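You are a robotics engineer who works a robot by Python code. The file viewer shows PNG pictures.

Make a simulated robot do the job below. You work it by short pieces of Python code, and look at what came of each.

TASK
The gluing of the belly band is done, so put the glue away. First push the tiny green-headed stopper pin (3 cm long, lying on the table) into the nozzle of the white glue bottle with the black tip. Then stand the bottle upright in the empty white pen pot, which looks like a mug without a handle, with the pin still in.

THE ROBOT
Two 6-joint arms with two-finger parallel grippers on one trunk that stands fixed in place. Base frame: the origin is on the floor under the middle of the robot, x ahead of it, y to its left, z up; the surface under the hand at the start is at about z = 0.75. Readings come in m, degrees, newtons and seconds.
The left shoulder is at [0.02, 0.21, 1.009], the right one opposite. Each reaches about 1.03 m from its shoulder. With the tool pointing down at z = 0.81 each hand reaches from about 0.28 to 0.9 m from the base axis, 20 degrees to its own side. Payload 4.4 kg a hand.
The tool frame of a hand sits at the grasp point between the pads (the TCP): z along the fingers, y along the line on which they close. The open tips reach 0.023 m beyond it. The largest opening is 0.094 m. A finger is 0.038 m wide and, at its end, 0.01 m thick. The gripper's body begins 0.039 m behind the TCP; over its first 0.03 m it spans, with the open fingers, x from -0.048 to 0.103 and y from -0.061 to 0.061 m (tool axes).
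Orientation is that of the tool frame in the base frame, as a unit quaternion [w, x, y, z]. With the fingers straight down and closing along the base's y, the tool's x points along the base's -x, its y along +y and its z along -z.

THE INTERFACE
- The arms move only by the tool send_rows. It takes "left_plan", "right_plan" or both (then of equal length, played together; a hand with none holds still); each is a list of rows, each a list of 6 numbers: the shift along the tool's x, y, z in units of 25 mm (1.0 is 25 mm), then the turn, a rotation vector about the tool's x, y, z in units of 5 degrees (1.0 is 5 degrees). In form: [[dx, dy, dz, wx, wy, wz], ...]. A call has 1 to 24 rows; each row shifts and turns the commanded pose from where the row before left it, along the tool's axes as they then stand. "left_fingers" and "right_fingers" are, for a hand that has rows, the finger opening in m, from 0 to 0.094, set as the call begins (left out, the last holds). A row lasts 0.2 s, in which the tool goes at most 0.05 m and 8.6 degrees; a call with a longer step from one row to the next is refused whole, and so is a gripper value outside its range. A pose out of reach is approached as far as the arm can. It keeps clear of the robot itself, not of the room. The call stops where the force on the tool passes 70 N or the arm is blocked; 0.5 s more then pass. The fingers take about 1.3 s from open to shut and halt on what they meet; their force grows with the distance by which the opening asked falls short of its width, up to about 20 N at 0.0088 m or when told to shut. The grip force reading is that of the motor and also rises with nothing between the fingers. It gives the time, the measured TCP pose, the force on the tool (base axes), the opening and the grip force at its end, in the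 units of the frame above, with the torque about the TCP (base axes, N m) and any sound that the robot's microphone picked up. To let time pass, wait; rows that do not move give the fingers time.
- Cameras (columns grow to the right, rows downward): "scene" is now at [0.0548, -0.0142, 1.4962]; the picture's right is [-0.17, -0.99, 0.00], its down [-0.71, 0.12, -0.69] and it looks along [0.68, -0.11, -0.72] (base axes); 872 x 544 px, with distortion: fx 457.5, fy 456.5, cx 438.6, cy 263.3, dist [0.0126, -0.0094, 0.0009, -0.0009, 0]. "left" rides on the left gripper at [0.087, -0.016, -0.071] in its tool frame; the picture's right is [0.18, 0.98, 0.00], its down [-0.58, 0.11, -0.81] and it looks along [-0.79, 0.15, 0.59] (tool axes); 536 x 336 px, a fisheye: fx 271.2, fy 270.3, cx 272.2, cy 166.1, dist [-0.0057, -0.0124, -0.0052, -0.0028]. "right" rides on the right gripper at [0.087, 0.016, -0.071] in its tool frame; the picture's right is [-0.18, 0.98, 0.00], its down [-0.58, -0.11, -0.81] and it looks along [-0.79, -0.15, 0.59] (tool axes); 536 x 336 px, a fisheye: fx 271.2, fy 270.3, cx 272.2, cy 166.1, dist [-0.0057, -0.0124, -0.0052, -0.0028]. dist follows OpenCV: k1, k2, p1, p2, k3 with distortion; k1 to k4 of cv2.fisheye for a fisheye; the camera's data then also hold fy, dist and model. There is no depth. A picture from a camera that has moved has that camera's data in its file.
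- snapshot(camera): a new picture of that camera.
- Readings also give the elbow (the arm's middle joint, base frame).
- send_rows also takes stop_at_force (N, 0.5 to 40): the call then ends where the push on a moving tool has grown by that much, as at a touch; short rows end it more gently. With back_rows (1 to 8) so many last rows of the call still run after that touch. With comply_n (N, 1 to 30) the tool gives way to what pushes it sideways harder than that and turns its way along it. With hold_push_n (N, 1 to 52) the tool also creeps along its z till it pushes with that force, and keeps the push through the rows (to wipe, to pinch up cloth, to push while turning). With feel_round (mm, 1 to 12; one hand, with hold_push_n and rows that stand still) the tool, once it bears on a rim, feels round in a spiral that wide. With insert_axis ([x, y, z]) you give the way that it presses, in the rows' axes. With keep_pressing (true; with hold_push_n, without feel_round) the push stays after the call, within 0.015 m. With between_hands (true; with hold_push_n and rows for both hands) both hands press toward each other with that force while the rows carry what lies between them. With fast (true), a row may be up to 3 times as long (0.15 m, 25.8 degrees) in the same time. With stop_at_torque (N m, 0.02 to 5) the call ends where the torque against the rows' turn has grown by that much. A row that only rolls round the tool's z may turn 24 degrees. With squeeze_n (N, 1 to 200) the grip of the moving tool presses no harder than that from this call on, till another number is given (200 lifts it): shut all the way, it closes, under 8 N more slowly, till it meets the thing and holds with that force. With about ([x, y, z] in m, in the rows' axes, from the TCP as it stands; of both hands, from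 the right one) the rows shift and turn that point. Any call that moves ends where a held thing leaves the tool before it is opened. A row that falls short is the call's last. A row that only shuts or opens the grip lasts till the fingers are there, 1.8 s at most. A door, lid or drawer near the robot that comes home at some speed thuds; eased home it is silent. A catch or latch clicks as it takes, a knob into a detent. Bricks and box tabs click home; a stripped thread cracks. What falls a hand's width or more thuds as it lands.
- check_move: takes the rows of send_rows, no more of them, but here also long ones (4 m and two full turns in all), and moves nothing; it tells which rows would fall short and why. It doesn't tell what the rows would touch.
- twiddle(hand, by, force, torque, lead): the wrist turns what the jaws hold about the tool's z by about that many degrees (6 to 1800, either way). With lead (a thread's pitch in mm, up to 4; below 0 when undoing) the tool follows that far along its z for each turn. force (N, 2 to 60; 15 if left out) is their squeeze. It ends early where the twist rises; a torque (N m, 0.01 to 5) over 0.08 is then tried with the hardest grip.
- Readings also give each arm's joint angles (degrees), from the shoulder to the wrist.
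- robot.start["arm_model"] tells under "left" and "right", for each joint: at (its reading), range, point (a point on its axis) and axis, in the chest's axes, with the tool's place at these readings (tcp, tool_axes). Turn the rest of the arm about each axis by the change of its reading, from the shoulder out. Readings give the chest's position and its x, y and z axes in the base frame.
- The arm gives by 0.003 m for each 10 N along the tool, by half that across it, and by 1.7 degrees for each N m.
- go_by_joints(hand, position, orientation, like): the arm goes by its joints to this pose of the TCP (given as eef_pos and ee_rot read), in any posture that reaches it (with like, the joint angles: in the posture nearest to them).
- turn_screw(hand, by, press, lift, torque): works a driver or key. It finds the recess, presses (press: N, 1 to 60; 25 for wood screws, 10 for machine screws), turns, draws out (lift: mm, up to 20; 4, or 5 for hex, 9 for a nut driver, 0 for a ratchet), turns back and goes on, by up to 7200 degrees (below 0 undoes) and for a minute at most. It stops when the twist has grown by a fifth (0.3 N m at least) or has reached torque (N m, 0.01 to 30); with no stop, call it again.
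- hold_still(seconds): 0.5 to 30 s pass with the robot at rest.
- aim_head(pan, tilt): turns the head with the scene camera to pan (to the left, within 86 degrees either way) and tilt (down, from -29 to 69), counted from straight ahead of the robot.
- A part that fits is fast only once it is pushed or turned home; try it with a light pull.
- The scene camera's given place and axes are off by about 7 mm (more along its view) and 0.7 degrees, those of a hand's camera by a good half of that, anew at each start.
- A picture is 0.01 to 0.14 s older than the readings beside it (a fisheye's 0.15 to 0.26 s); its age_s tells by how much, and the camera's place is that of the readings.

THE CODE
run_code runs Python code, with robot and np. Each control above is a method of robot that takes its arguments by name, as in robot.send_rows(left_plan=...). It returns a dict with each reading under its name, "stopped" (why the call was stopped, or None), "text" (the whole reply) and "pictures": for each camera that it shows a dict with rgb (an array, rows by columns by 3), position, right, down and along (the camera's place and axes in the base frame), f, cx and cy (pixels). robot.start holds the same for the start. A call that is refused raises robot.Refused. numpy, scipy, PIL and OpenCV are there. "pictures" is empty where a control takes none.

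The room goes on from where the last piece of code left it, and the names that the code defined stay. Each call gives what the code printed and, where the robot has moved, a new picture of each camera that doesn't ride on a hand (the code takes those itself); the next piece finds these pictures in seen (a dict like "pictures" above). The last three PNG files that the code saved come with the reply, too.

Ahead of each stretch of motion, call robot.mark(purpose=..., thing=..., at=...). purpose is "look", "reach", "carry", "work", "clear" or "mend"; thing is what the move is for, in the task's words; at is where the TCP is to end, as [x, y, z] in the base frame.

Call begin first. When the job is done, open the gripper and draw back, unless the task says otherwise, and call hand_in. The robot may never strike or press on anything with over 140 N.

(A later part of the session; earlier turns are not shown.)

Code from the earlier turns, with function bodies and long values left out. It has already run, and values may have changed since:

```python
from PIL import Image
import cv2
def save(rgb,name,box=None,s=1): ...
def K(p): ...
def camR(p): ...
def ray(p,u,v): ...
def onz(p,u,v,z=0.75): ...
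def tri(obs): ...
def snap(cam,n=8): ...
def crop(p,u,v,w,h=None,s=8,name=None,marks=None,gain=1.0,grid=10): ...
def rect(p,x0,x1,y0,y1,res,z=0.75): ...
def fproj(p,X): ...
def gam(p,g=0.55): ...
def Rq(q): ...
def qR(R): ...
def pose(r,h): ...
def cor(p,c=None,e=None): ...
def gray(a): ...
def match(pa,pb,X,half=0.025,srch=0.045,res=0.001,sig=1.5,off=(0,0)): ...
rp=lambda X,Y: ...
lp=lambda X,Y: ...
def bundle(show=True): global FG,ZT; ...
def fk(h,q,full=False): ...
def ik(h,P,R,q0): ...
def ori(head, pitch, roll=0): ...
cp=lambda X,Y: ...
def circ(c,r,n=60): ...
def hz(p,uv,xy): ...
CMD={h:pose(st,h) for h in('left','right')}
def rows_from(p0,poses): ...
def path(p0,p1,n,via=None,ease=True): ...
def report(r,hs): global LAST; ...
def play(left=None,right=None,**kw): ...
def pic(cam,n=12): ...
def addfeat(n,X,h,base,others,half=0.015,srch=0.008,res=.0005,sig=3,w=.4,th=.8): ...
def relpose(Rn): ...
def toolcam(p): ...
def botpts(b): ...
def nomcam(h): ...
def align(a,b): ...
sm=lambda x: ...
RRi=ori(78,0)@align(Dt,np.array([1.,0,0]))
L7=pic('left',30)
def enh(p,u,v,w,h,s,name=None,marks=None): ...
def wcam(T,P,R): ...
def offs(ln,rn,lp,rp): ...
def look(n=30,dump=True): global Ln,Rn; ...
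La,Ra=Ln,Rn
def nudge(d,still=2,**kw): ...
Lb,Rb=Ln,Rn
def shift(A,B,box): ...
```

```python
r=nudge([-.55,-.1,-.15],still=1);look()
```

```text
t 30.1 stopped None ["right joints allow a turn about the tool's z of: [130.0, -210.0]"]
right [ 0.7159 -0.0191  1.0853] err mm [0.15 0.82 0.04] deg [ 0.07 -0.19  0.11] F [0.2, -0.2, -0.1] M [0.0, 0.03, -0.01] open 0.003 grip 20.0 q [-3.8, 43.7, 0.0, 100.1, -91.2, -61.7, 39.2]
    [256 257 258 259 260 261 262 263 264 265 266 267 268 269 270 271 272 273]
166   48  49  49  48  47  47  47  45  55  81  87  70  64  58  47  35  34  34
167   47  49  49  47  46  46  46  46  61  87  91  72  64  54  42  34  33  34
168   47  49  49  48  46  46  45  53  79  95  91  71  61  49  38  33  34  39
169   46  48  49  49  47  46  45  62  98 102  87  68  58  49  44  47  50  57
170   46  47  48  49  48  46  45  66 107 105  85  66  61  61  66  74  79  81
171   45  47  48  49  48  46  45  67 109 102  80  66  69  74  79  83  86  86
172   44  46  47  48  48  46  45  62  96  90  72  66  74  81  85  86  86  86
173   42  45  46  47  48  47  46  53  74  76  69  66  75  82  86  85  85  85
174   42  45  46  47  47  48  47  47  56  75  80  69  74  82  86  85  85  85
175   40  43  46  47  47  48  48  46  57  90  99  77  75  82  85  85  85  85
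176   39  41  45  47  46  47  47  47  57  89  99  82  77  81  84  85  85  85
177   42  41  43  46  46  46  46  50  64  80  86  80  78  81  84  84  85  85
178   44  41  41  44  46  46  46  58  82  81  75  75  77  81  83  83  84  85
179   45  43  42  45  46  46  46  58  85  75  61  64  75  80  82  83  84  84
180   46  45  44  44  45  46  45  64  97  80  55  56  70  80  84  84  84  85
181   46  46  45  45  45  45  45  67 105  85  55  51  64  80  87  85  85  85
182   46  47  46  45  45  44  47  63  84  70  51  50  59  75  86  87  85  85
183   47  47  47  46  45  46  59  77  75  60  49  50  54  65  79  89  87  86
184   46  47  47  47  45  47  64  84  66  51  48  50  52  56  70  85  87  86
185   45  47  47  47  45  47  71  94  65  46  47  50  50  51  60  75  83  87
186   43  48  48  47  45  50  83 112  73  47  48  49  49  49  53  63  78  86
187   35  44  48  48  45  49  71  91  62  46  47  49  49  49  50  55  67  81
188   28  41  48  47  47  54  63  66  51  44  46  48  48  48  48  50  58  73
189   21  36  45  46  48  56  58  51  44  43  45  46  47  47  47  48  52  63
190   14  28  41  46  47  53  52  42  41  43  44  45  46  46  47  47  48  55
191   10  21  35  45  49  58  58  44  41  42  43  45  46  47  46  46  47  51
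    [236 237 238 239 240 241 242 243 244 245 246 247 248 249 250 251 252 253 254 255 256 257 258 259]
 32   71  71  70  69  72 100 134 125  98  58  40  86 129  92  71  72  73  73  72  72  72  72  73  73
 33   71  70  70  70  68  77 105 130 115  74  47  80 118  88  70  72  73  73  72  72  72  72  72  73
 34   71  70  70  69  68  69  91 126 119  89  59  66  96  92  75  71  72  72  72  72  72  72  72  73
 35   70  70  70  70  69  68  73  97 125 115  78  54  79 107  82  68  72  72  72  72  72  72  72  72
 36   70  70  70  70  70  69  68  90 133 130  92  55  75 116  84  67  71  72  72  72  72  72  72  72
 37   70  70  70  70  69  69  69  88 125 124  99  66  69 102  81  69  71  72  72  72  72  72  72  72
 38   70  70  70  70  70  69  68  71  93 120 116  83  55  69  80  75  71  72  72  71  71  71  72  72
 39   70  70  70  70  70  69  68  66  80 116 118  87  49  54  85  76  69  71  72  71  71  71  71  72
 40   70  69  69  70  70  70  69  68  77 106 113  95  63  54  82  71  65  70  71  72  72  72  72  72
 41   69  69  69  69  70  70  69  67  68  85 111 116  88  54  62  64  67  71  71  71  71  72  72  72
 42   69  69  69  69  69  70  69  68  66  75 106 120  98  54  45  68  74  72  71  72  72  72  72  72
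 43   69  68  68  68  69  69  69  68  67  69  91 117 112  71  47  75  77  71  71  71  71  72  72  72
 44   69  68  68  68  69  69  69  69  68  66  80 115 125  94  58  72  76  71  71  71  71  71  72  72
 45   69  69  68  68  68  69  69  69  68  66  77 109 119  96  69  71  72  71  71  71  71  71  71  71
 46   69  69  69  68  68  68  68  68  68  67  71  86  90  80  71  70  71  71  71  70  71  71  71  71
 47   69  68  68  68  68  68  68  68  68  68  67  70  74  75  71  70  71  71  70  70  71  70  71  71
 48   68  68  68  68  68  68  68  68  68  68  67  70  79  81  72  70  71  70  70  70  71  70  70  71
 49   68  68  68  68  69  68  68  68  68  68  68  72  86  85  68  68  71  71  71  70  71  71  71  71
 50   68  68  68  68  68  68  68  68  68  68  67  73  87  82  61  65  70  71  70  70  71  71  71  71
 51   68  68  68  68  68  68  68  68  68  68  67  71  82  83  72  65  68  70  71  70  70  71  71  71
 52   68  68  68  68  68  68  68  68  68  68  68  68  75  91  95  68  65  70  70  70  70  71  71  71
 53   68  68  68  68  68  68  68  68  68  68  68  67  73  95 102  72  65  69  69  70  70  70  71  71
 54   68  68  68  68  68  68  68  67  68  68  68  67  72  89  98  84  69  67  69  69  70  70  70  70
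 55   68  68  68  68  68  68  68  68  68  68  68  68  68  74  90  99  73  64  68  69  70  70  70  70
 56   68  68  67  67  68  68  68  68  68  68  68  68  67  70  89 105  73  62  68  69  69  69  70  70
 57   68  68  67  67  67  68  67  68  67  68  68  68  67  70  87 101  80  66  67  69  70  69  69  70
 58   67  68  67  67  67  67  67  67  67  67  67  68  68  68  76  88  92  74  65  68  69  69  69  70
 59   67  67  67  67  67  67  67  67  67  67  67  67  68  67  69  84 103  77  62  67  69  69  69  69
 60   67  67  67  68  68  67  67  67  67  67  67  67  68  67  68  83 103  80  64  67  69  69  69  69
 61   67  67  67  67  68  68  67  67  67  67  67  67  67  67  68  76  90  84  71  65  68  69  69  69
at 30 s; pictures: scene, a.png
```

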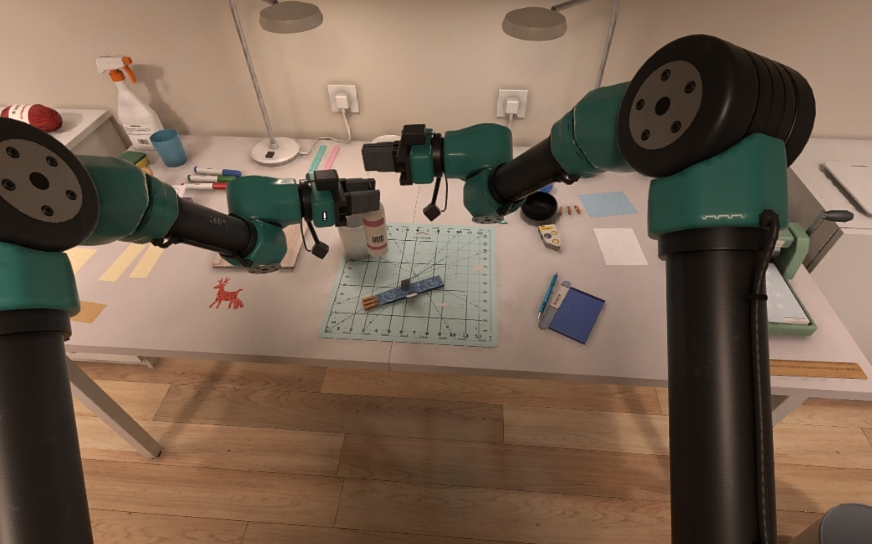

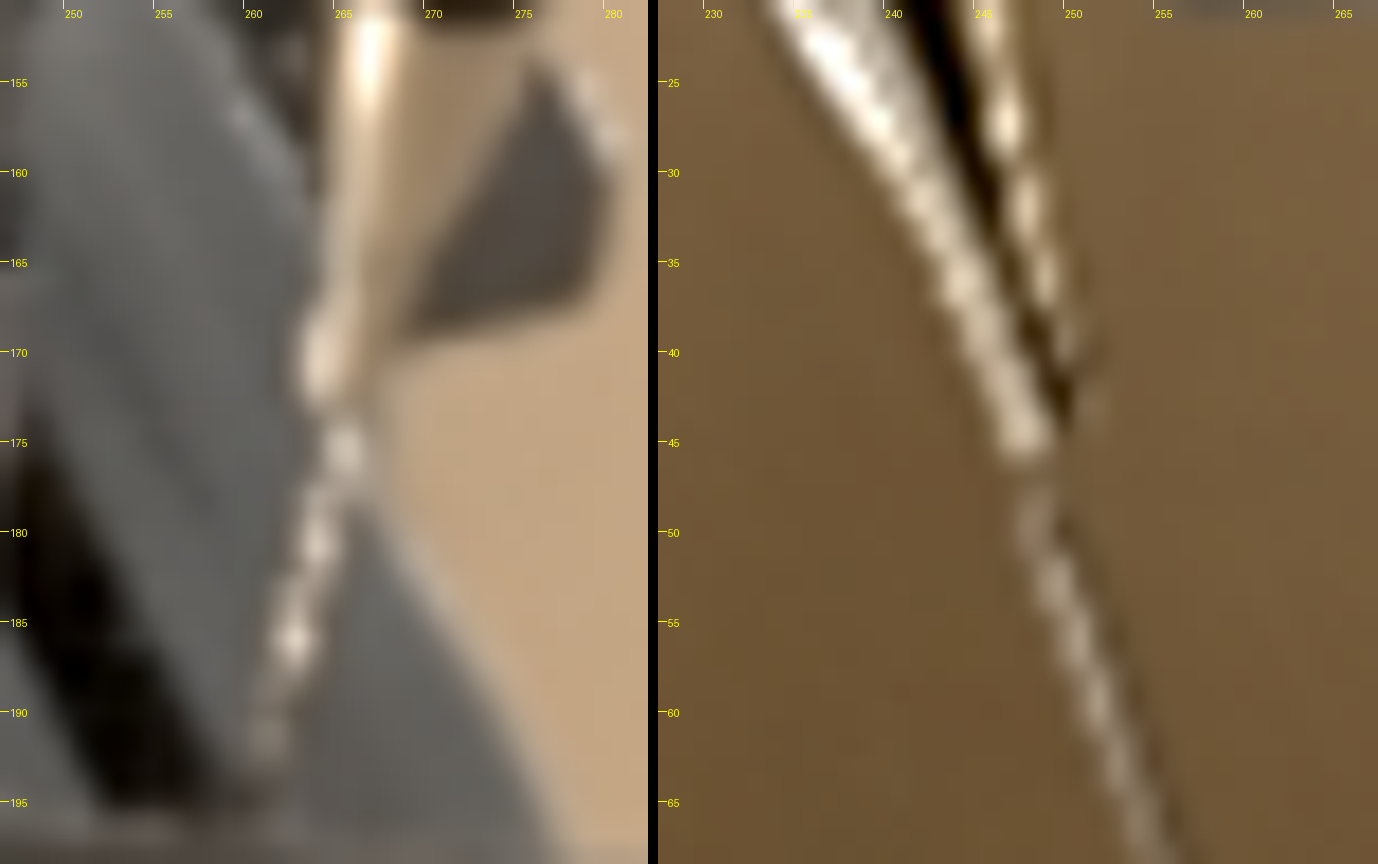

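```python
Lc_,Rc_=Ln,Rn
r=nudge([-.5,-.1,-.1],still=1);look()
```

```text
t 30.8 stopped None ["right joints allow a turn about the tool's z of: [130.0, -210.0]"]
right [ 0.7166 -0.0203  1.0837] err mm [ 1.35 -0.28 -1.46] deg [ 0.07 -0.19  0.11] F [0.2, 0.0, 0.4] M [0.05, 0.03, 0.0] open 0.003 grip 19.6 q [-3.8, 43.8, 0.0, 100.1, -91.1, -61.8, 39.1]
    [256 257 258 259 260 261 262 263 264 265 266 267 268 269 270 271 272 273]
166   50  49  49  48  48  48  49  55  73  91  89  69  63  57  46  34  32  32
167   49  49  49  48  47  47  49  53  69  92  93  71  63  53  41  34  34  34
168   49  49  49  48  47  46  47  50  61  86  90  71  61  51  44  46  49  53
169   48  49  49  49  47  46  46  47  58  79  84  69  62  58  59  66  71  76
170   47  48  49  50  47  46  45  52  70  84  82  69  72  76  79  82  83  84
171   47  48  49  50  48  47  47  61  88  90  79  69  77  82  84  85  85  85
172   47  47  48  49  48  47  47  64  94  89  73  69  79  84  85  84  84  85
173   46  47  48  49  49  47  46  64  94  85  70  71  81  84  85  84  85  85
174   45  46  47  48  50  48  51  69  97  89  73  73  81  84  85  85  85  85
175   44  45  47  48  48  50  62  82  93  87  78  75  81  84  84  84  85  84
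176   44  45  46  47  47  50  69  91  86  83  82  80  82  84  84  84  84  84
177   45  45  46  47  46  50  74  97  79  75  81  85  84  84  84  84  84  85
178   44  44  46  47  46  51  80 106  72  58  72  86  84  82  83  84  84  84
179   44  44  45  46  45  50  78 104  70  50  63  80  84  83  83  83  84  84
180   45  45  44  44  44  50  74  96  67  49  56  71  81  84  84  83  84  84
181   47  45  44  43  45  57  75  84  61  48  52  61  75  83  85  84  84  85
182   47  45  44  42  48  72  83  72  53  48  50  54  65  79  86  85  85  85
183   47  47  45  42  51  80  87  60  47  47  49  51  57  70  80  84  84  85
184   47  47  46  42  52  85  90  57  45  47  49  50  53  62  73  82  84  85
185   48  48  46  45  56  84  87  56  46  48  49  50  51  56  68  80  85  85
186   48  48  47  51  66  78  73  51  47  49  49  50  50  53  63  77  84  86
187   47  48  47  56  78  77  63  48  47  50  50  50  50  51  56  67  80  86
188   44  47  47  60  86  75  54  45  47  49  49  49  49  49  51  58  74  84
189   38  46  47  61  89  72  48  44  47  48  48  48  48  48  49  52  65  79
190   31  42  47  59  82  68  47  44  46  47  47  47  48  48  48  49  56  71
191   24  36  45  54  66  57  45  43  45  46  46  47  47  48  48  48  50  61
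    [236 237 238 239 240 241 242 243 244 245 246 247 248 249 250 251 252 253 254 255 256 257 258 259]
 32   70  95 134 125 109  95  58  31  65 114 116  82  73  74  74  73  73  73  73  73  73  73  73  74
 33   69  72  95 121 127 108  73  38  65 119 117  80  72  74  74  73  73  73  73  73  73  73  73  73
 34   71  69  84 120 124 107  87  48  63 117 112  77  71  74  74  73  73  73  73  73  73  73  73  74
 35   71  70  73  90 109 116 100  60  57 102 104  82  73  73  74  73  73  73  73  73  73  73  74  74
 36   72  71  69  78 106 117 103  78  51  73  98  96  76  72  74  73  73  73  73  73  73  73  73  74
 37   72  71  70  72  84 103 114  99  57  59 102 107  77  71  74  73  73  72  72  73  73  73  73  73
 38   71  71  70  70  74  94 111 102  62  53  91  98  76  72  73  73  72  72  72  73  73  73  73  73
 39   71  71  71  70  70  82 104 115  87  54  67  84  83  74  72  72  72  72  72  72  73  73  73  73
 40   71  71  71  70  69  76 105 132 115  68  52  81  94  75  70  72  72  72  72  72  73  73  73  73
 41   71  71  71  70  69  75 105 132 116  74  54  81  95  72  69  72  72  72  72  72  72  73  73  73
 42   71  70  70  70  69  70  84 108 119  94  65  73  81  70  70  72  71  71  72  72  72  73  73  73
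 43   70  70  70  70  70  68  72  98 126 111  73  59  71  80  72  71  72  71  72  72  72  73  73  73
 44   70  70  70  70  70  68  72  96 126 121  81  54  70  86  69  68  71  72  71  72  72  72  73  73
 45   70  70  70  70  70  69  69  82 107 123 100  69  70  83  69  68  71  71  72  72  72  73  73  73
 46   70  70  70  70  70  69  68  70  89 118 118  85  64  67  69  71  71  71  71  72  72  72  73  73
 47   70  70  70  70  70  69  69  68  78 106 123  97  71  67  71  71  71  71  71  72  72  72  72  73
 48   70  69  70  70  70  70  69  68  71  86 101  89  81  79  71  70  71  71  71  72  72  72  72  72
 49   70  69  70  70  70  70  69  69  69  72  76  77  88  88  70  68  71  71  71  71  72  72  72  72
 50   70  69  69  70  70  69  69  69  69  70  69  74  92  94  77  69  70  71  71  71  71  71  72  72
 51   70  69  69  69  70  70  69  69  70  70  70  73  87  97  91  70  68  70  71  71  71  71  71  71
 52   69  69  69  69  69  69  69  69  69  70  70  70  78  96  99  67  64  70  71  70  71  71  71  71
 53   69  69  69  69  69  69  69  69  69  70  70  70  76  97  99  62  61  69  70  70  71  71  72  72
 54   69  69  69  69  69  69  69  69  69  70  71  70  74  90  92  68  62  68  70  71  71  71  71  71
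 55   69  69  69  69  70  70  69  69  69  70  71  70  71  76  90  96  72  65  70  70  71  71  71  71
 56   69  69  69  69  69  69  69  69  69  69  70  70  69  73  92 108  74  62  68  70  71  71  71  71
 57   69  69  69  69  69  69  69  69  69  69  70  70  70  73  89 104  81  68  68  70  70  71  71  71
 58   69  69  69  69  69  69  68  69  69  70  70  70  69  70  77  91  94  75  66  69  71  71  71  71
 59   69  69  69  69  69  69  69  69  69  69  70  70  70  69  71  86 105  78  63  68  70  70  71  71
 60   69  69  69  69  69  69  69  69  68  69  70  70  70  69  70  85 105  81  66  68  70  70  70  70
 61   69  68  68  68  69  69  68  68  68  69  69  70  70  69  69  78  93  86  72  66  69  70  70  70
at 31 s; pictures: scene, a.png
```

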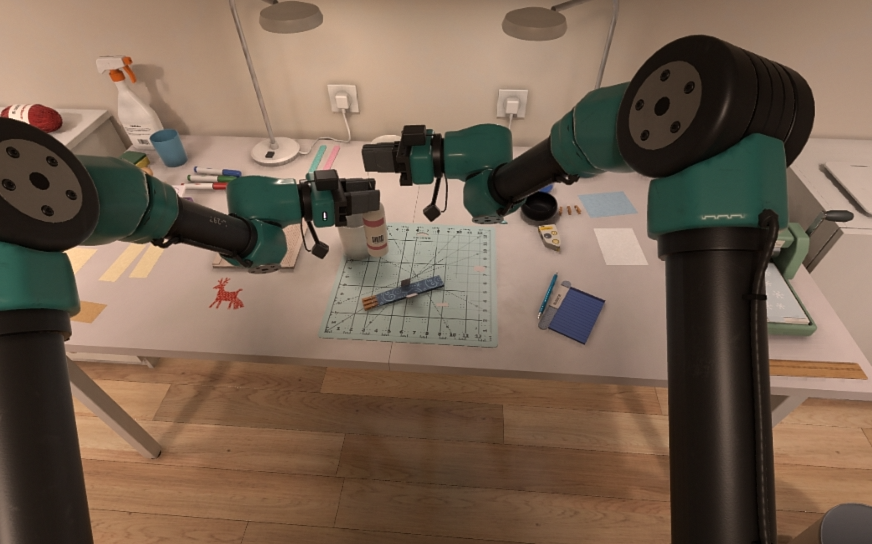

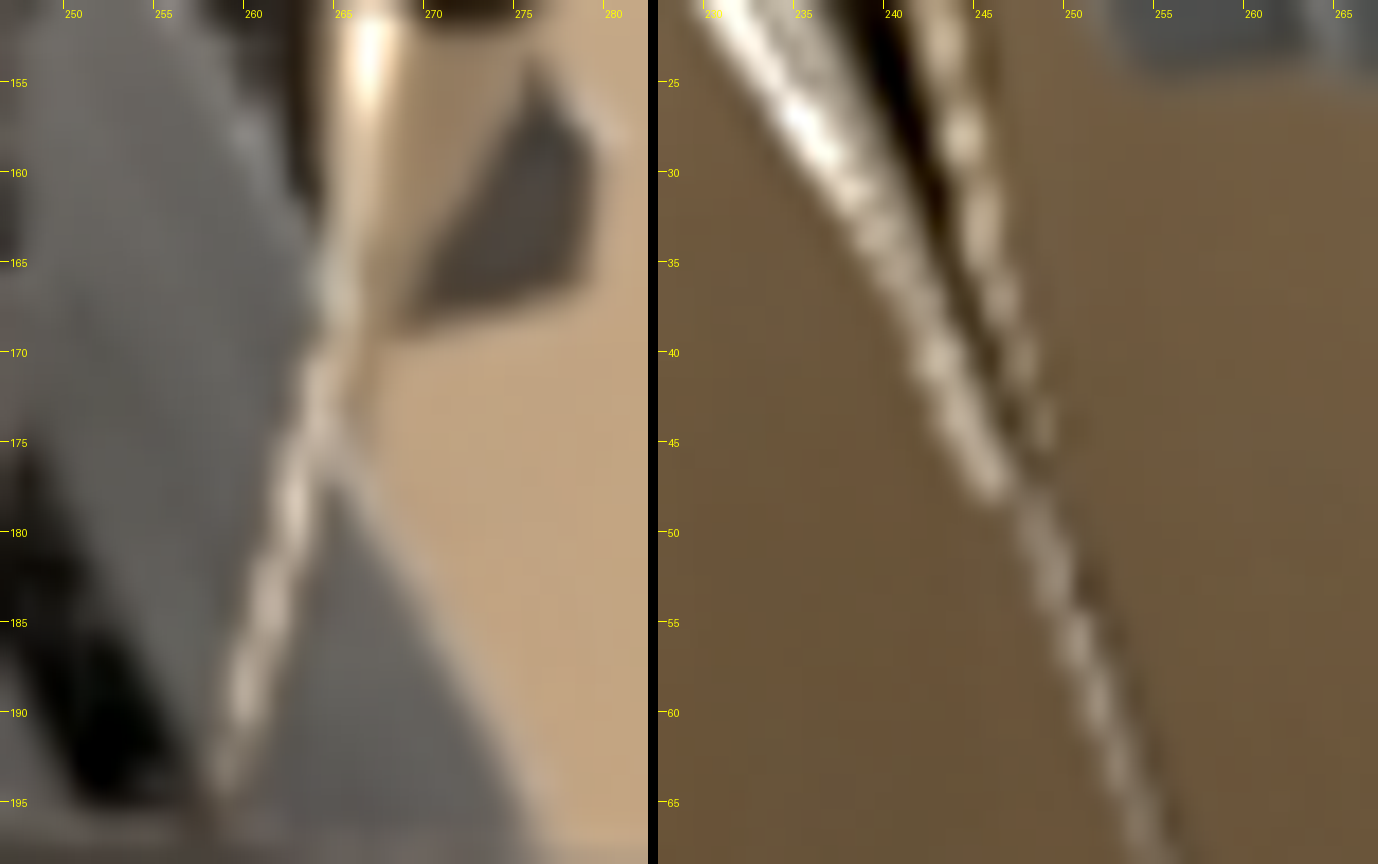

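```python
Ld,Rd=Ln,Rn
P0=CMD['right'][0]
r=play(right=[(P0+[.00012,0,-z],RRi) for z in(.0005,.001,.0016,.0016,.0016)]);look()
enh(Rn,255,65,90,110,8,'b.png')
```

```text
t 31.9 stopped None ["right joints allow a turn about the tool's z of: [130.0, -210.0]"]
right [ 0.7158 -0.0192  1.0826] err mm [ 0.43  0.82 -0.96] deg [ 0.07 -0.19  0.11] F [0.1, 0.2, 0.0] M [0.03, 0.01, -0.02] open 0.003 grip 19.8 q [-3.8, 43.9, 0.0, 100.2, -91.1, -61.8, 39.0]
    [256 257 258 259 260 261 262 263 264 265 266 267 268 269 270 271 272 273]
166   49  50  50  48  47  46  46  47  65  97 101  74  64  53  39  30  30  33
167   49  50  50  49  47  46  45  45  61  91  96  72  62  48  36  35  42  49
168   48  49  50  49  47  46  44  51  74  92  89  70  64  58  54  58  65  69
169   48  48  49  50  48  46  45  64 101 100  82  66  70  75  77  82  84  84
170   47  48  49  50  48  45  45  75 121 105  73  61  73  81  85  86  86  86
171   47  47  48  48  48  46  46  75 121 102  70  64  77  83  85  85  85  85
172   46  47  47  48  48  46  46  73 119 100  70  69  80  84  85  84  84  85
173   44  46  47  48  48  47  46  73 119 100  72  72  81  84  84  84  85  85
174   44  46  47  47  48  47  47  72 114  98  75  75  82  84  84  84  84  85
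175   42  44  46  47  47  46  48  65  94  85  73  79  84  84  84  84  85  85
176   43  43  45  47  46  47  58  74  80  70  68  79  84  85  84  84  84  85
177   43  44  45  46  45  48  69  91  75  59  62  76  84  85  84  84  84  85
178   46  45  44  45  44  48  76 101  70  48  53  68  83  85  84  83  84  85
179   46  45  44  44  43  50  85 117  76  47  49  60  77  84  85  84  84  84
180   47  46  45  43  43  49  80 107  71  47  47  53  68  80  86  85  84  85
181   47  47  46  43  44  55  72  83  58  46  47  49  58  74  84  85  85  85
182   48  48  46  43  47  69  79  68  51  46  47  48  51  64  77  84  85  85
183   48  48  47  43  46  70  76  56  45  45  47  47  48  56  69  80  85  86
184   48  48  47  45  51  80  84  54  43  45  47  47  47  50  59  73  83  87
185   46  49  48  45  55  86  89  56  43  45  46  47  47  48  52  64  78  85
186   44  48  48  47  54  72  72  49  43  45  46  46  46  46  48  55  68  80
187   35  45  48  52  64  67  59  45  43  45  45  46  46  46  47  50  60  75
188   28  41  47  52  63  60  50  44  44  44  45  45  46  46  46  48  54  71
189   20  35  45  51  61  55  46  44  44  44  45  45  46  46  46  47  50  65
190   10  25  40  53  65  57  47  45  44  44  45  45  46  46  47  47  48  56
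191    7  20  36  52  59  53  46  45  44  44  44  45  46  46  47  47  48  51
    [236 237 238 239 240 241 242 243 244 245 246 247 248 249 250 251 252 253 254 255 256 257 258 259]
 32   75 113 145 130 108  94  65  30  34  68  95  97  76  70  71  71  72  71  71  71  71  71  72  72
 33   66  83 128 146 133 105  77  39  26  60 104 116  81  68  71  71  71  71  71  71  71  71  72  72
 34   68  70  92 119 119 107  90  53  27  61 117 131  83  66  71  71  71  71  71  71  71  71  71  72
 35   69  68  70  88 116 126 105  72  36  64 127 140  85  66  71  72  72  71  71  71  71  71  71  71
 36   69  69  68  76 101 111 102  91  51  57 112 123  80  67  71  72  71  71  70  71  71  71  71  71
 37   69  69  68  69  79  97 111 105  65  43  76  90  77  70  70  71  71  71  71  71  71  71  71  72
 38   69  69  69  68  73  95 111 102  74  42  52  86 100  75  69  70  71  70  70  71  71  71  71  72
 39   69  69  69  69  69  78  94 104  92  55  52 102 124  80  66  70  70  70  70  71  71  71  71  71
 40   69  69  69  69  68  70  86 103  98  63  54 105 127  85  66  69  70  70  70  70  71  71  71  71
 41   69  69  69  69  69  68  74  92 106  82  50  67  91  86  71  68  69  70  70  70  71  71  71  71
 42   69  69  69  69  69  67  70  90 116 105  64  46  76  99  75  66  69  70  70  70  70  71  70  71
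 43   69  69  69  68  68  67  70  89 115 109  77  54  76 101  76  66  69  70  70  70  70  70  71  70
 44   69  69  68  68  68  68  68  77  98 112  94  63  64  85  81  72  69  69  69  70  70  70  70  70
 45   68  68  68  68  68  68  67  68  87 115 109  74  53  72  95  79  69  69  69  69  69  70  70  71
 46   68  68  68  68  68  68  67  67  83 111 114  87  54  67 100  80  68  69  69  69  69  70  70  70
 47   68  68  68  68  68  68  68  67  74  94 110  97  64  63  94  78  68  69  69  69  70  70  70  70
 48   68  68  68  68  68  68  68  67  67  79 103 105  76  54  68  72  70  70  69  70  70  70  70  70
 49   68  68  68  68  68  68  68  67  66  72  91 109  91  61  54  70  71  70  69  69  70  70  70  70
 50   68  68  68  67  68  68  68  67  67  67  77  98  98  83  69  70  70  69  69  69  70  70  70  70
 51   68  68  68  68  68  68  68  68  68  67  69  79  90  94  88  69  67  69  69  69  69  70  70  70
 52   68  68  68  68  68  68  68  68  68  68  68  69  76  93  96  66  63  68  69  69  69  69  70  69
 53   68  68  67  67  68  68  67  68  68  68  68  68  74  94  99  68  63  68  69  69  69  69  69  69
 54   68  68  68  68  68  68  68  67  68  68  68  68  72  88  97  82  68  67  68  68  69  69  69  69
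 55   68  68  68  67  68  68  68  68  68  68  68  68  68  74  90  98  71  63  67  68  68  68  69  69
 56   68  68  68  68  68  67  67  67  68  68  68  68  67  71  90 105  71  59  66  68  68  69  69  69
 57   68  67  68  68  68  67  67  67  67  68  67  68  68  71  87 102  79  66  67  68  69  69  69  69
 58   67  67  67  67  67  67  67  67  67  68  67  68  68  68  76  89  92  73  64  67  68  69  69  69
 59   67  67  67  67  67  67  67  67  67  68  68  68  68  67  69  84 103  75  60  66  68  68  68  69
 60   67  67  67  67  67  67  67  67  67  67  68  68  68  67  68  84 104  79  64  66  68  69  68  69
 61   67  67  67  67  67  67  67  67  67  67  67  68  68  68  68  77  92  85  71  65  68  68  69  68
at 32 s; pictures: scene, a.png, b.png
```

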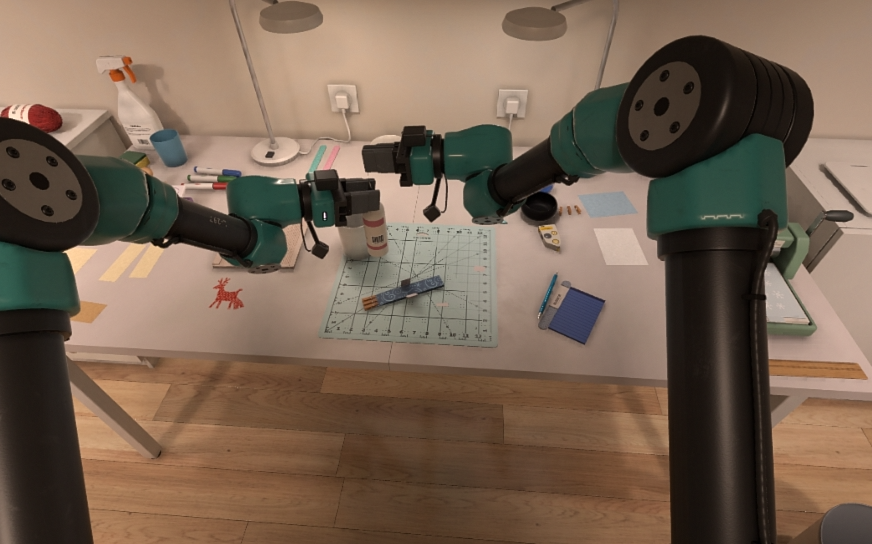

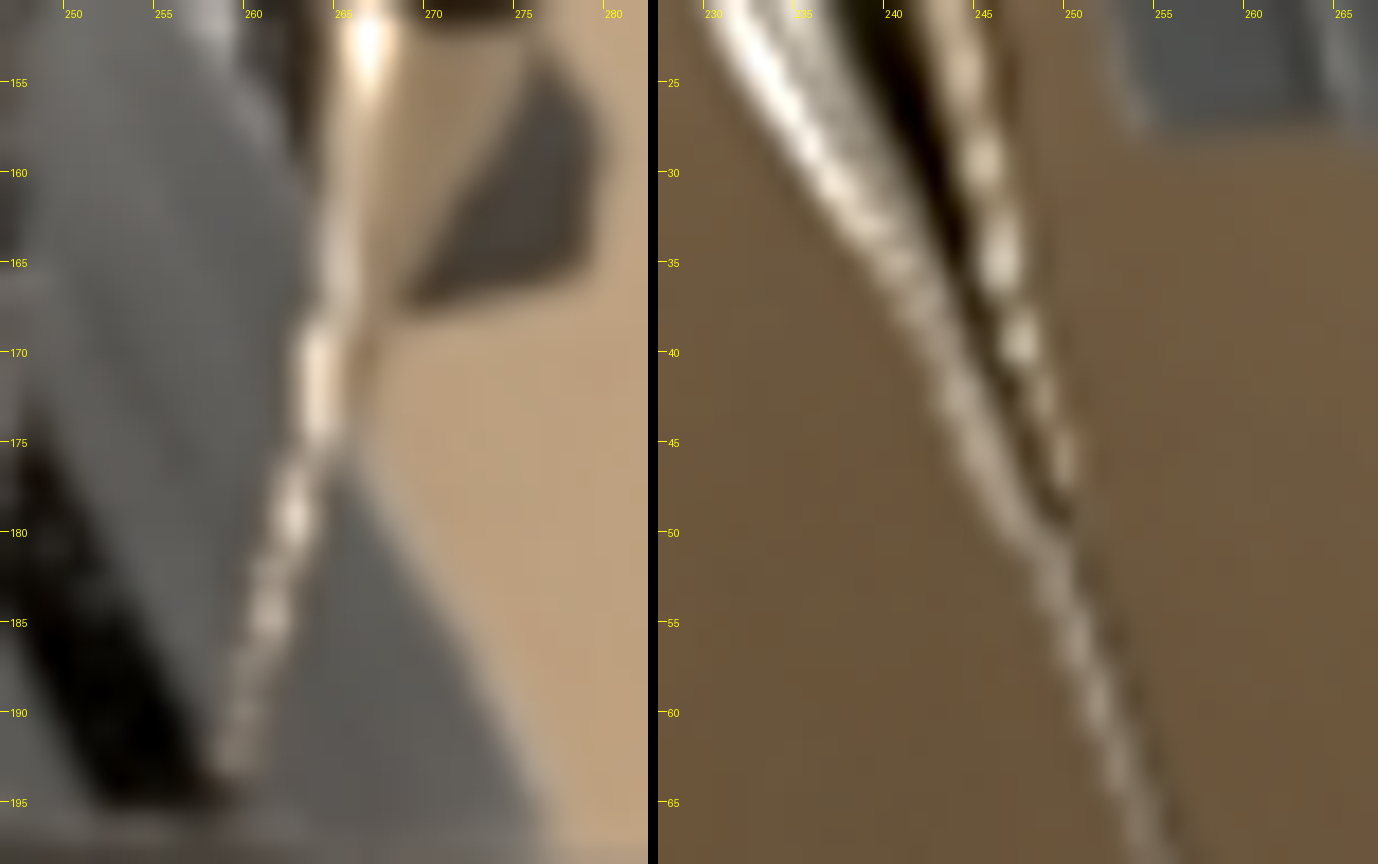

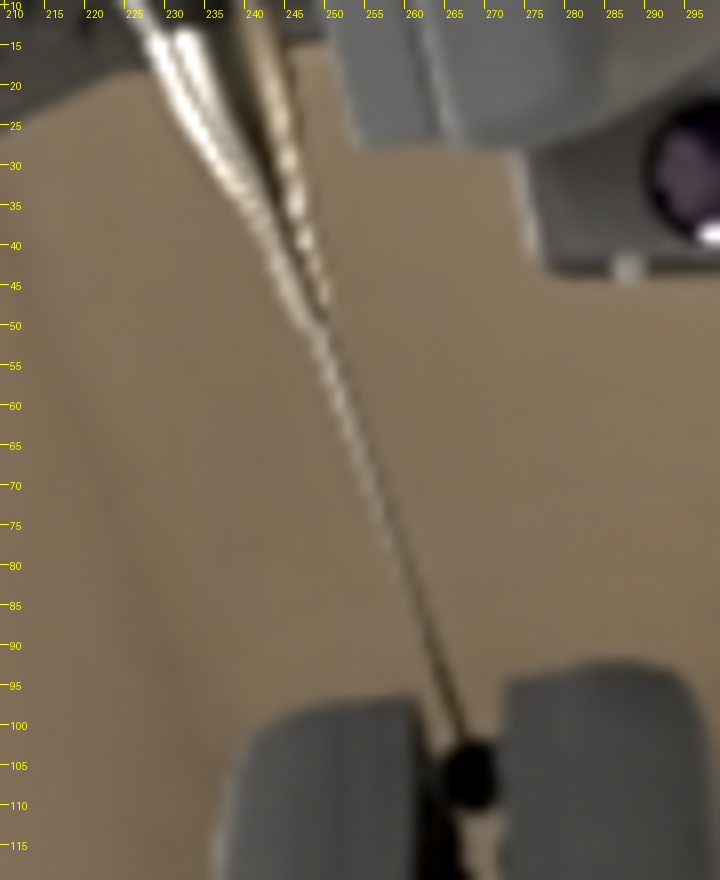

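```python
P0=CMD['right'][0]
r=play(right=[(P0+[.0001*min(1,z/.003),0,-z],RRi) for z in(.0008,.0018,.003,.0045,.006,.0075,.009,.010,.010,.010)],stop_at_force=5);report(r,['left']);look(dump=False)
enh(Rn,255,65,90,110,8,'b.png')
```

```text
t 34.1 stopped None ["right joints allow a turn about the tool's z of: [130.0, -210.0]"]
right [ 0.7164 -0.0201  1.073 ] err mm [ 0.93 -0.08 -0.56] deg [ 0.08 -0.08 -0.01] F [-0.2, 0.2, 0.7] M [0.01, -0.04, 0.01] open 0.003 grip 19.8 q [-3.5, 44.6, 0.0, 100.4, -90.8, -61.9, 37.9]
t 34.1 stopped None ["right joints allow a turn about the tool's z of: [130.0, -210.0]"]
left [0.7186 0.0113 1.0099] err mm [ 0.66 -0.4  -1.27] deg [-0.06 -0.01  0.  ] F [0.6, -0.3, -1.7] M [0.01, 0.0, 0.0] open 0.025 grip 19.7 q [-2.4, 49.2, 0.0, 99.5, -94.2, -59.6, 32.0]
at 34 s; pictures: scene, a.png, b.png
```

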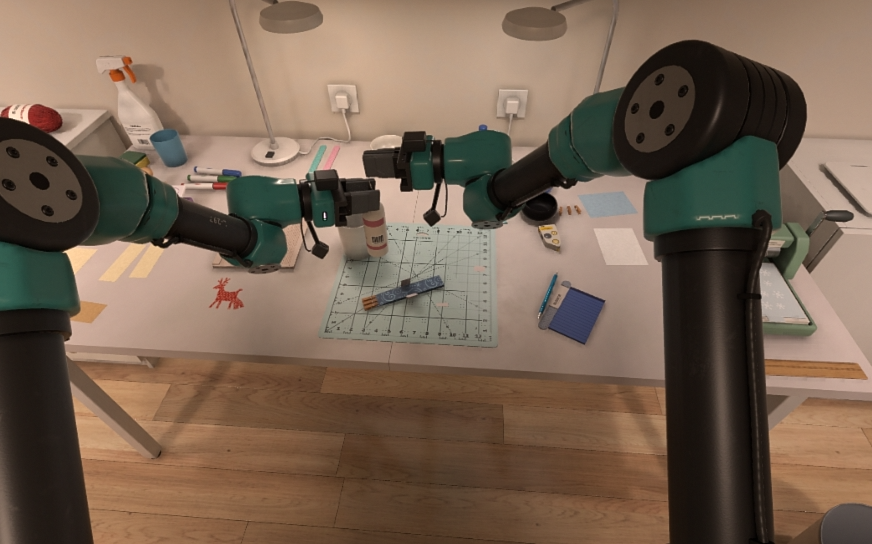

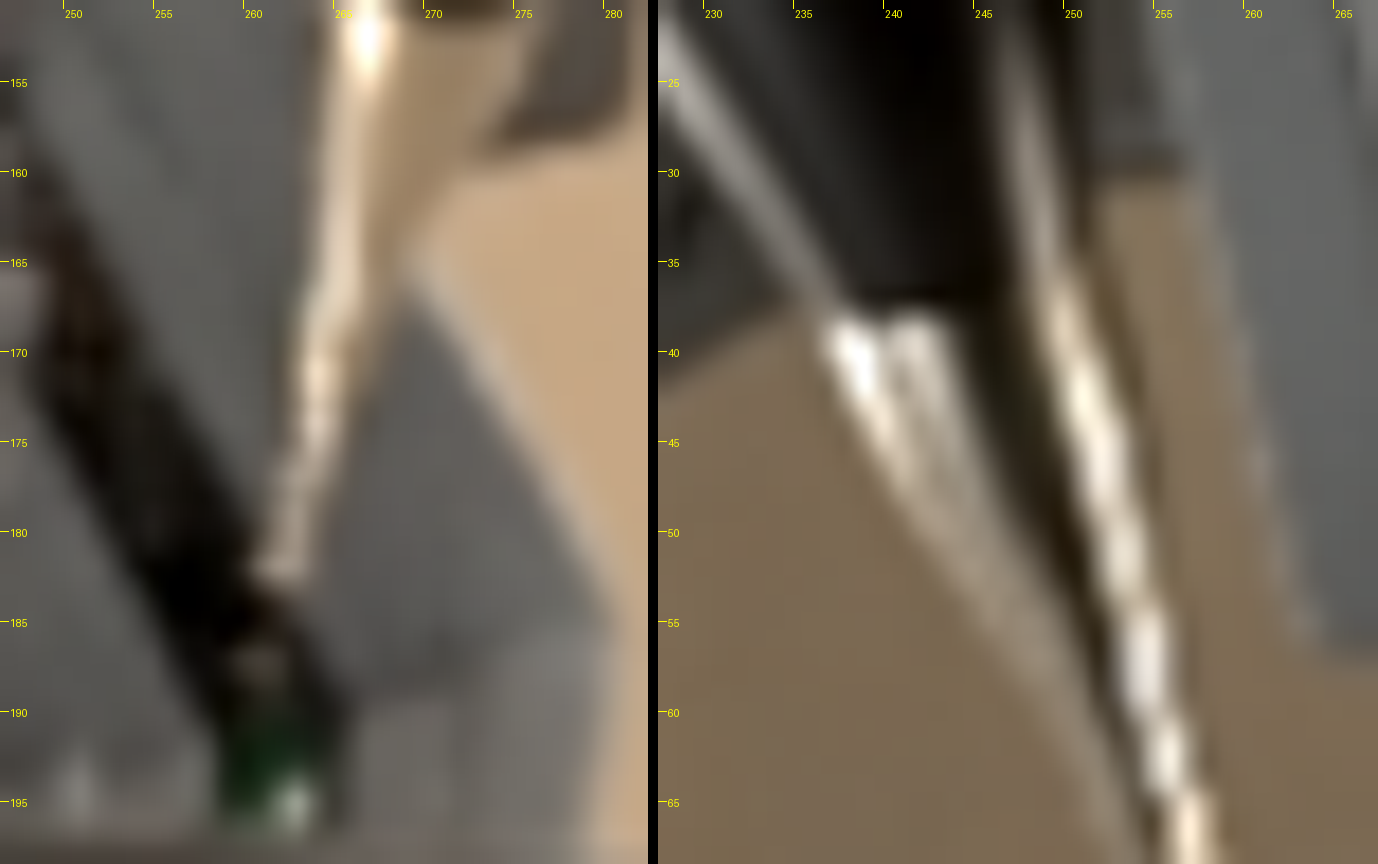

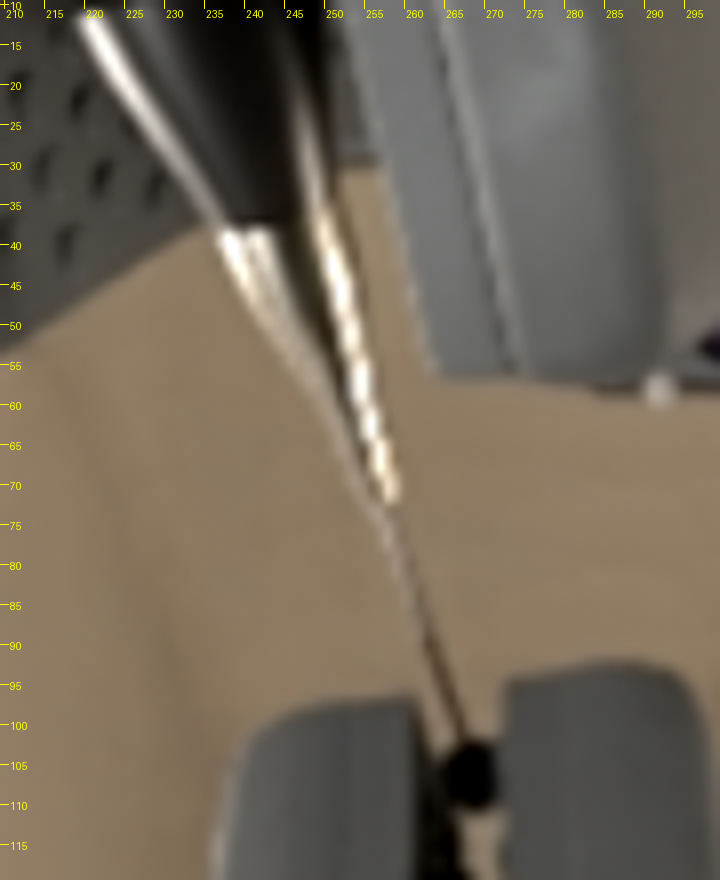

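```python
Xn,Xp,cl,cr=offs((265.45,171.7),(256.8,72.5),(261.0,194.5),(268.2,106.6))
P0=CMD['right'][0]
r=play(right=[(P0+[-.0002*z/.014,0,-z],RRi) for z in(.0015,.0035,.0055,.0075,.0095,.011,.0122,.013,.0136,.0136,.0136)],stop_at_force=6);report(r,['left'])
def look2(n=20):
    global Ln,Rn
    Ln=pic('left',n);Rn=pic('right',n)
    a=enh(gam(Ln,.7),265,170,48,56,15);b=enh(gam(Rn,.7),265,92,48,56,15)
    im=Image.new('RGB',(a.width+b.width+10,a.height));im.paste(a,(0,0));im.paste(b,(a.width+10,0));im.save('a.png')
look2()
```

```text
nozzle [ 0.7195 -0.0015  1.04  ] [-1.1  0.5 -1.6 -0.3] pin [ 0.7198 -0.0007  1.0576] [-0.8  0.3 -1.1 -0.2] pin-nozzle mm [ 0.36  0.75 17.64]
t 36.5 stopped None ["right joints allow a turn about the tool's z of: [130.0, -200.0]"]
right [ 0.7169 -0.0208  1.0586] err mm [ 1.62 -0.78 -1.36] deg [ 0.29 -0.22 -0.13] F [0.2, 0.5, 1.7] M [0.11, -0.05, 0.02] open 0.003 grip 20.3 q [-3.1, 45.6, 0.0, 100.7, -90.4, -62.2, 36.4]
t 36.5 stopped None ["right joints allow a turn about the tool's z of: [130.0, -200.0]"]
left [0.7183 0.0115 1.0112] err mm [ 0.36 -0.2   0.03] deg [ 0.06  0.   -0.11] F [-1.1, 0.3, -4.6] M [0.03, -0.02, 0.01] open 0.0244 grip 20.0 q [-2.4, 49.2, 0.0, 99.6, -94.2, -59.6, 31.9]
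at 37 s; pictures: scene, a.png
```

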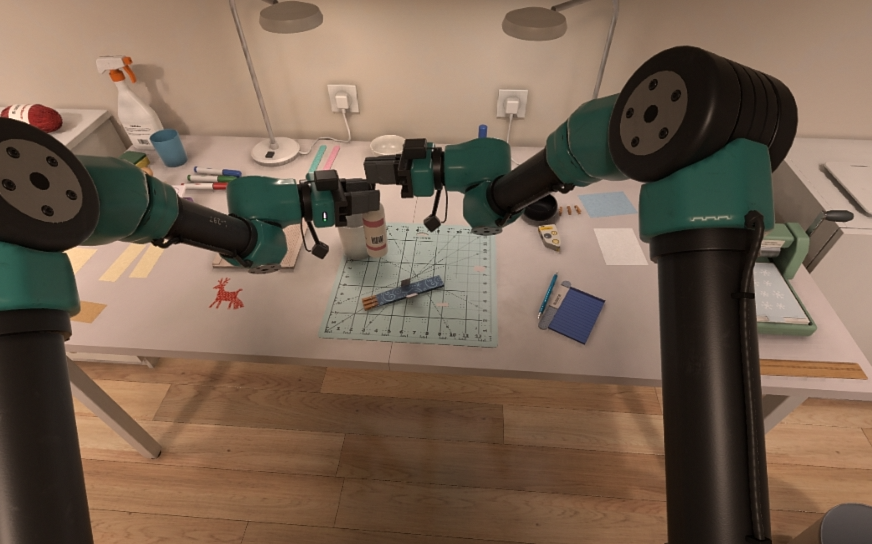

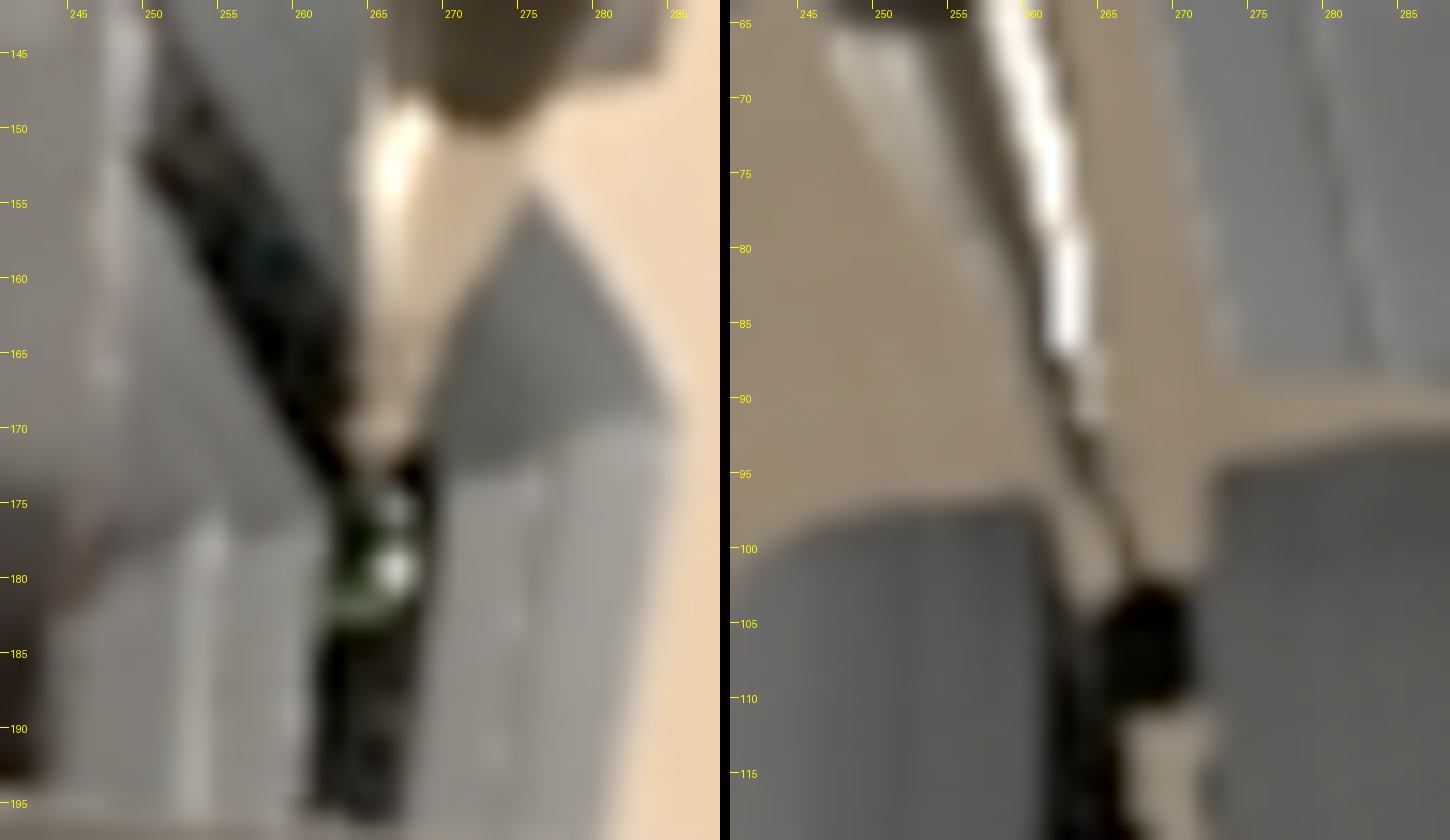

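```python
print('label',shift(Ld,Ln,(295,5,365,45)),'shoulder',shift(Ld,Ln,(265,90,310,115)),'bg',shift(Ld,Ln,(115,150,145,178)))
Le,Re=Ln,Rn
crop(gam(Ln,.7),280,105,200,210,s=4,name='a.png');crop(gam(Rn,.7),260,75,220,150,s=5,name='b.png')
S3=pic('scene',4);crop(gam(S3,.7),370,195,110,130,s=7,name='c.png')
Xn,Xp,cl,cr=offs((265.7,170.7),(264.6,96),(264.8,178.5),(268.3,106.6))
```

```text
label (array([ 0.66, -0.46]), 0.998) shoulder (array([ 0.17, -1.25]), 0.992) bg (array([ 0.3 , -0.11]), 0.998)
nozzle [ 0.7194 -0.0008  1.0383] [-0.7  0.3 -0.9 -0.2] pin [ 0.7197 -0.0006  1.0441] [-1.   0.4 -1.3 -0.2] pin-nozzle mm [0.25 0.23 5.75]
at 37 s; pictures: a.png, b.png, c.png
```

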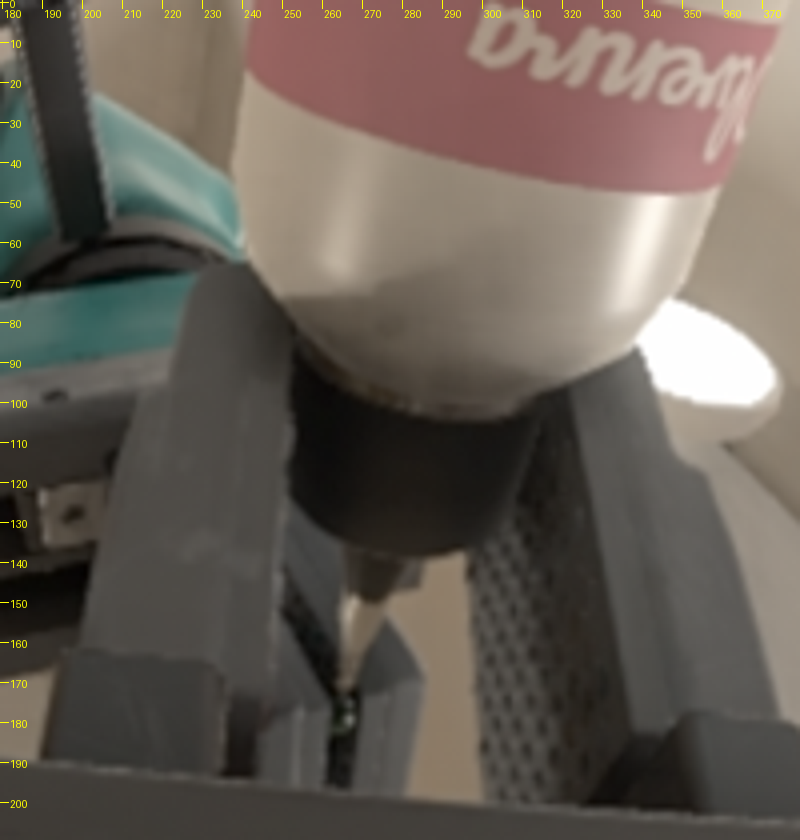

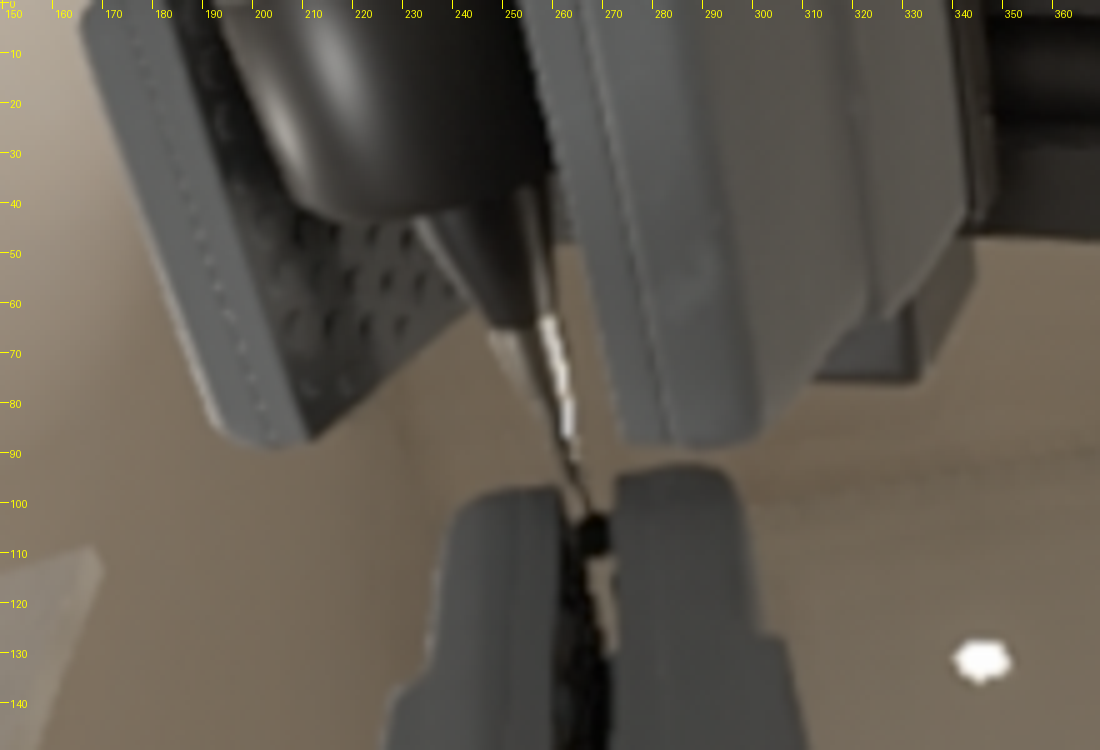

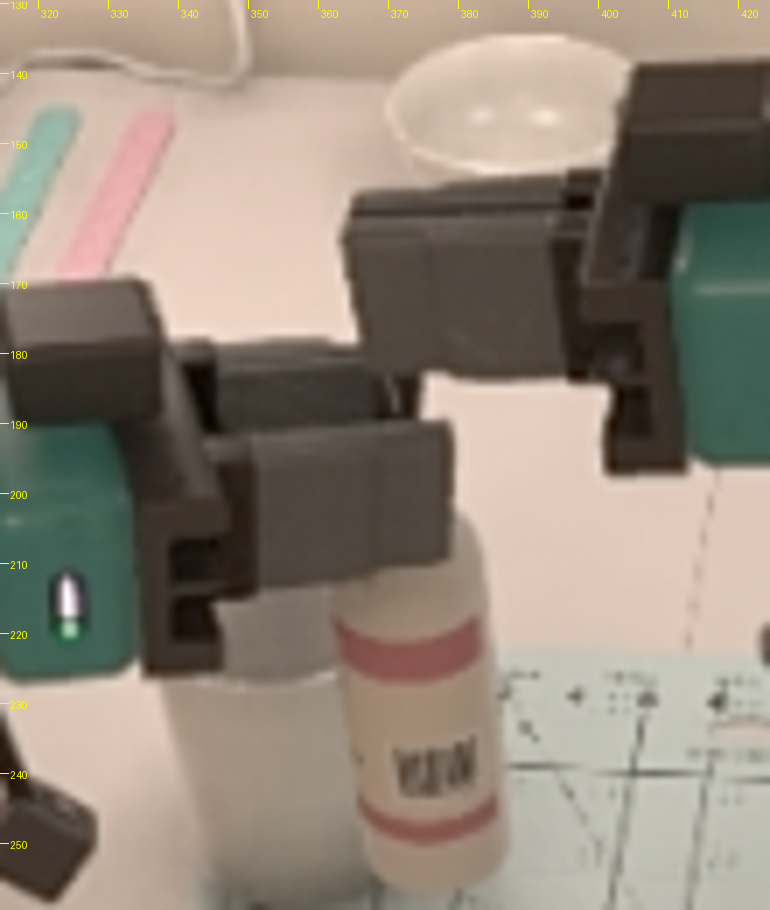

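```python
P0=CMD['right'][0]
r=play(right=[(P0+[0,0,-z],RRi) for z in(.0005,.001,.0015,.002,.002,.002,.002)]);report(r,['left']);look2()
print('label',shift(Le,Ln,(295,5,365,45)),'shoulder',shift(Le,Ln,(265,90,310,115)),'bg',shift(Le,Ln,(115,150,145,178)),'R nozzle',shift(Re,Rn,(240,55,266,80)),'R head',shift(Re,Rn,(263,100,274,114)))
```

```text
t 38.0 stopped None ["right joints allow a turn about the tool's z of: [130.0, -200.0]"]
right [ 0.7164 -0.0211  1.0596] err mm [ 1.12 -1.08  1.64] deg [ 0.33 -0.39 -0.19] F [1.0, 0.2, 3.9] M [0.08, -0.04, -0.01] open 0.003 grip 19.8 q [-3.1, 45.6, 0.0, 100.7, -90.3, -62.3, 36.2]
t 38.0 stopped None ["right joints allow a turn about the tool's z of: [130.0, -200.0]"]
left [0.7183 0.0114 1.0107] err mm [ 0.36 -0.3  -0.47] deg [ 0.12 -0.05 -0.05] F [-1.5, 0.1, -6.5] M [0.04, -0.03, 0.0] open 0.0244 grip 20.1 q [-2.4, 49.2, 0.0, 99.6, -94.2, -59.6, 31.9]
label (array([ 0.06, -0.08]), 1.0) shoulder (array([ 0.09, -0.02]), 0.999) bg (array([-0.28,  0.38]), 0.996) R nozzle (array([0.83, 2.42]), 0.993) R head (array([-0.02, -0.04]), 0.998)
at 38 s; pictures: scene, a.png
```

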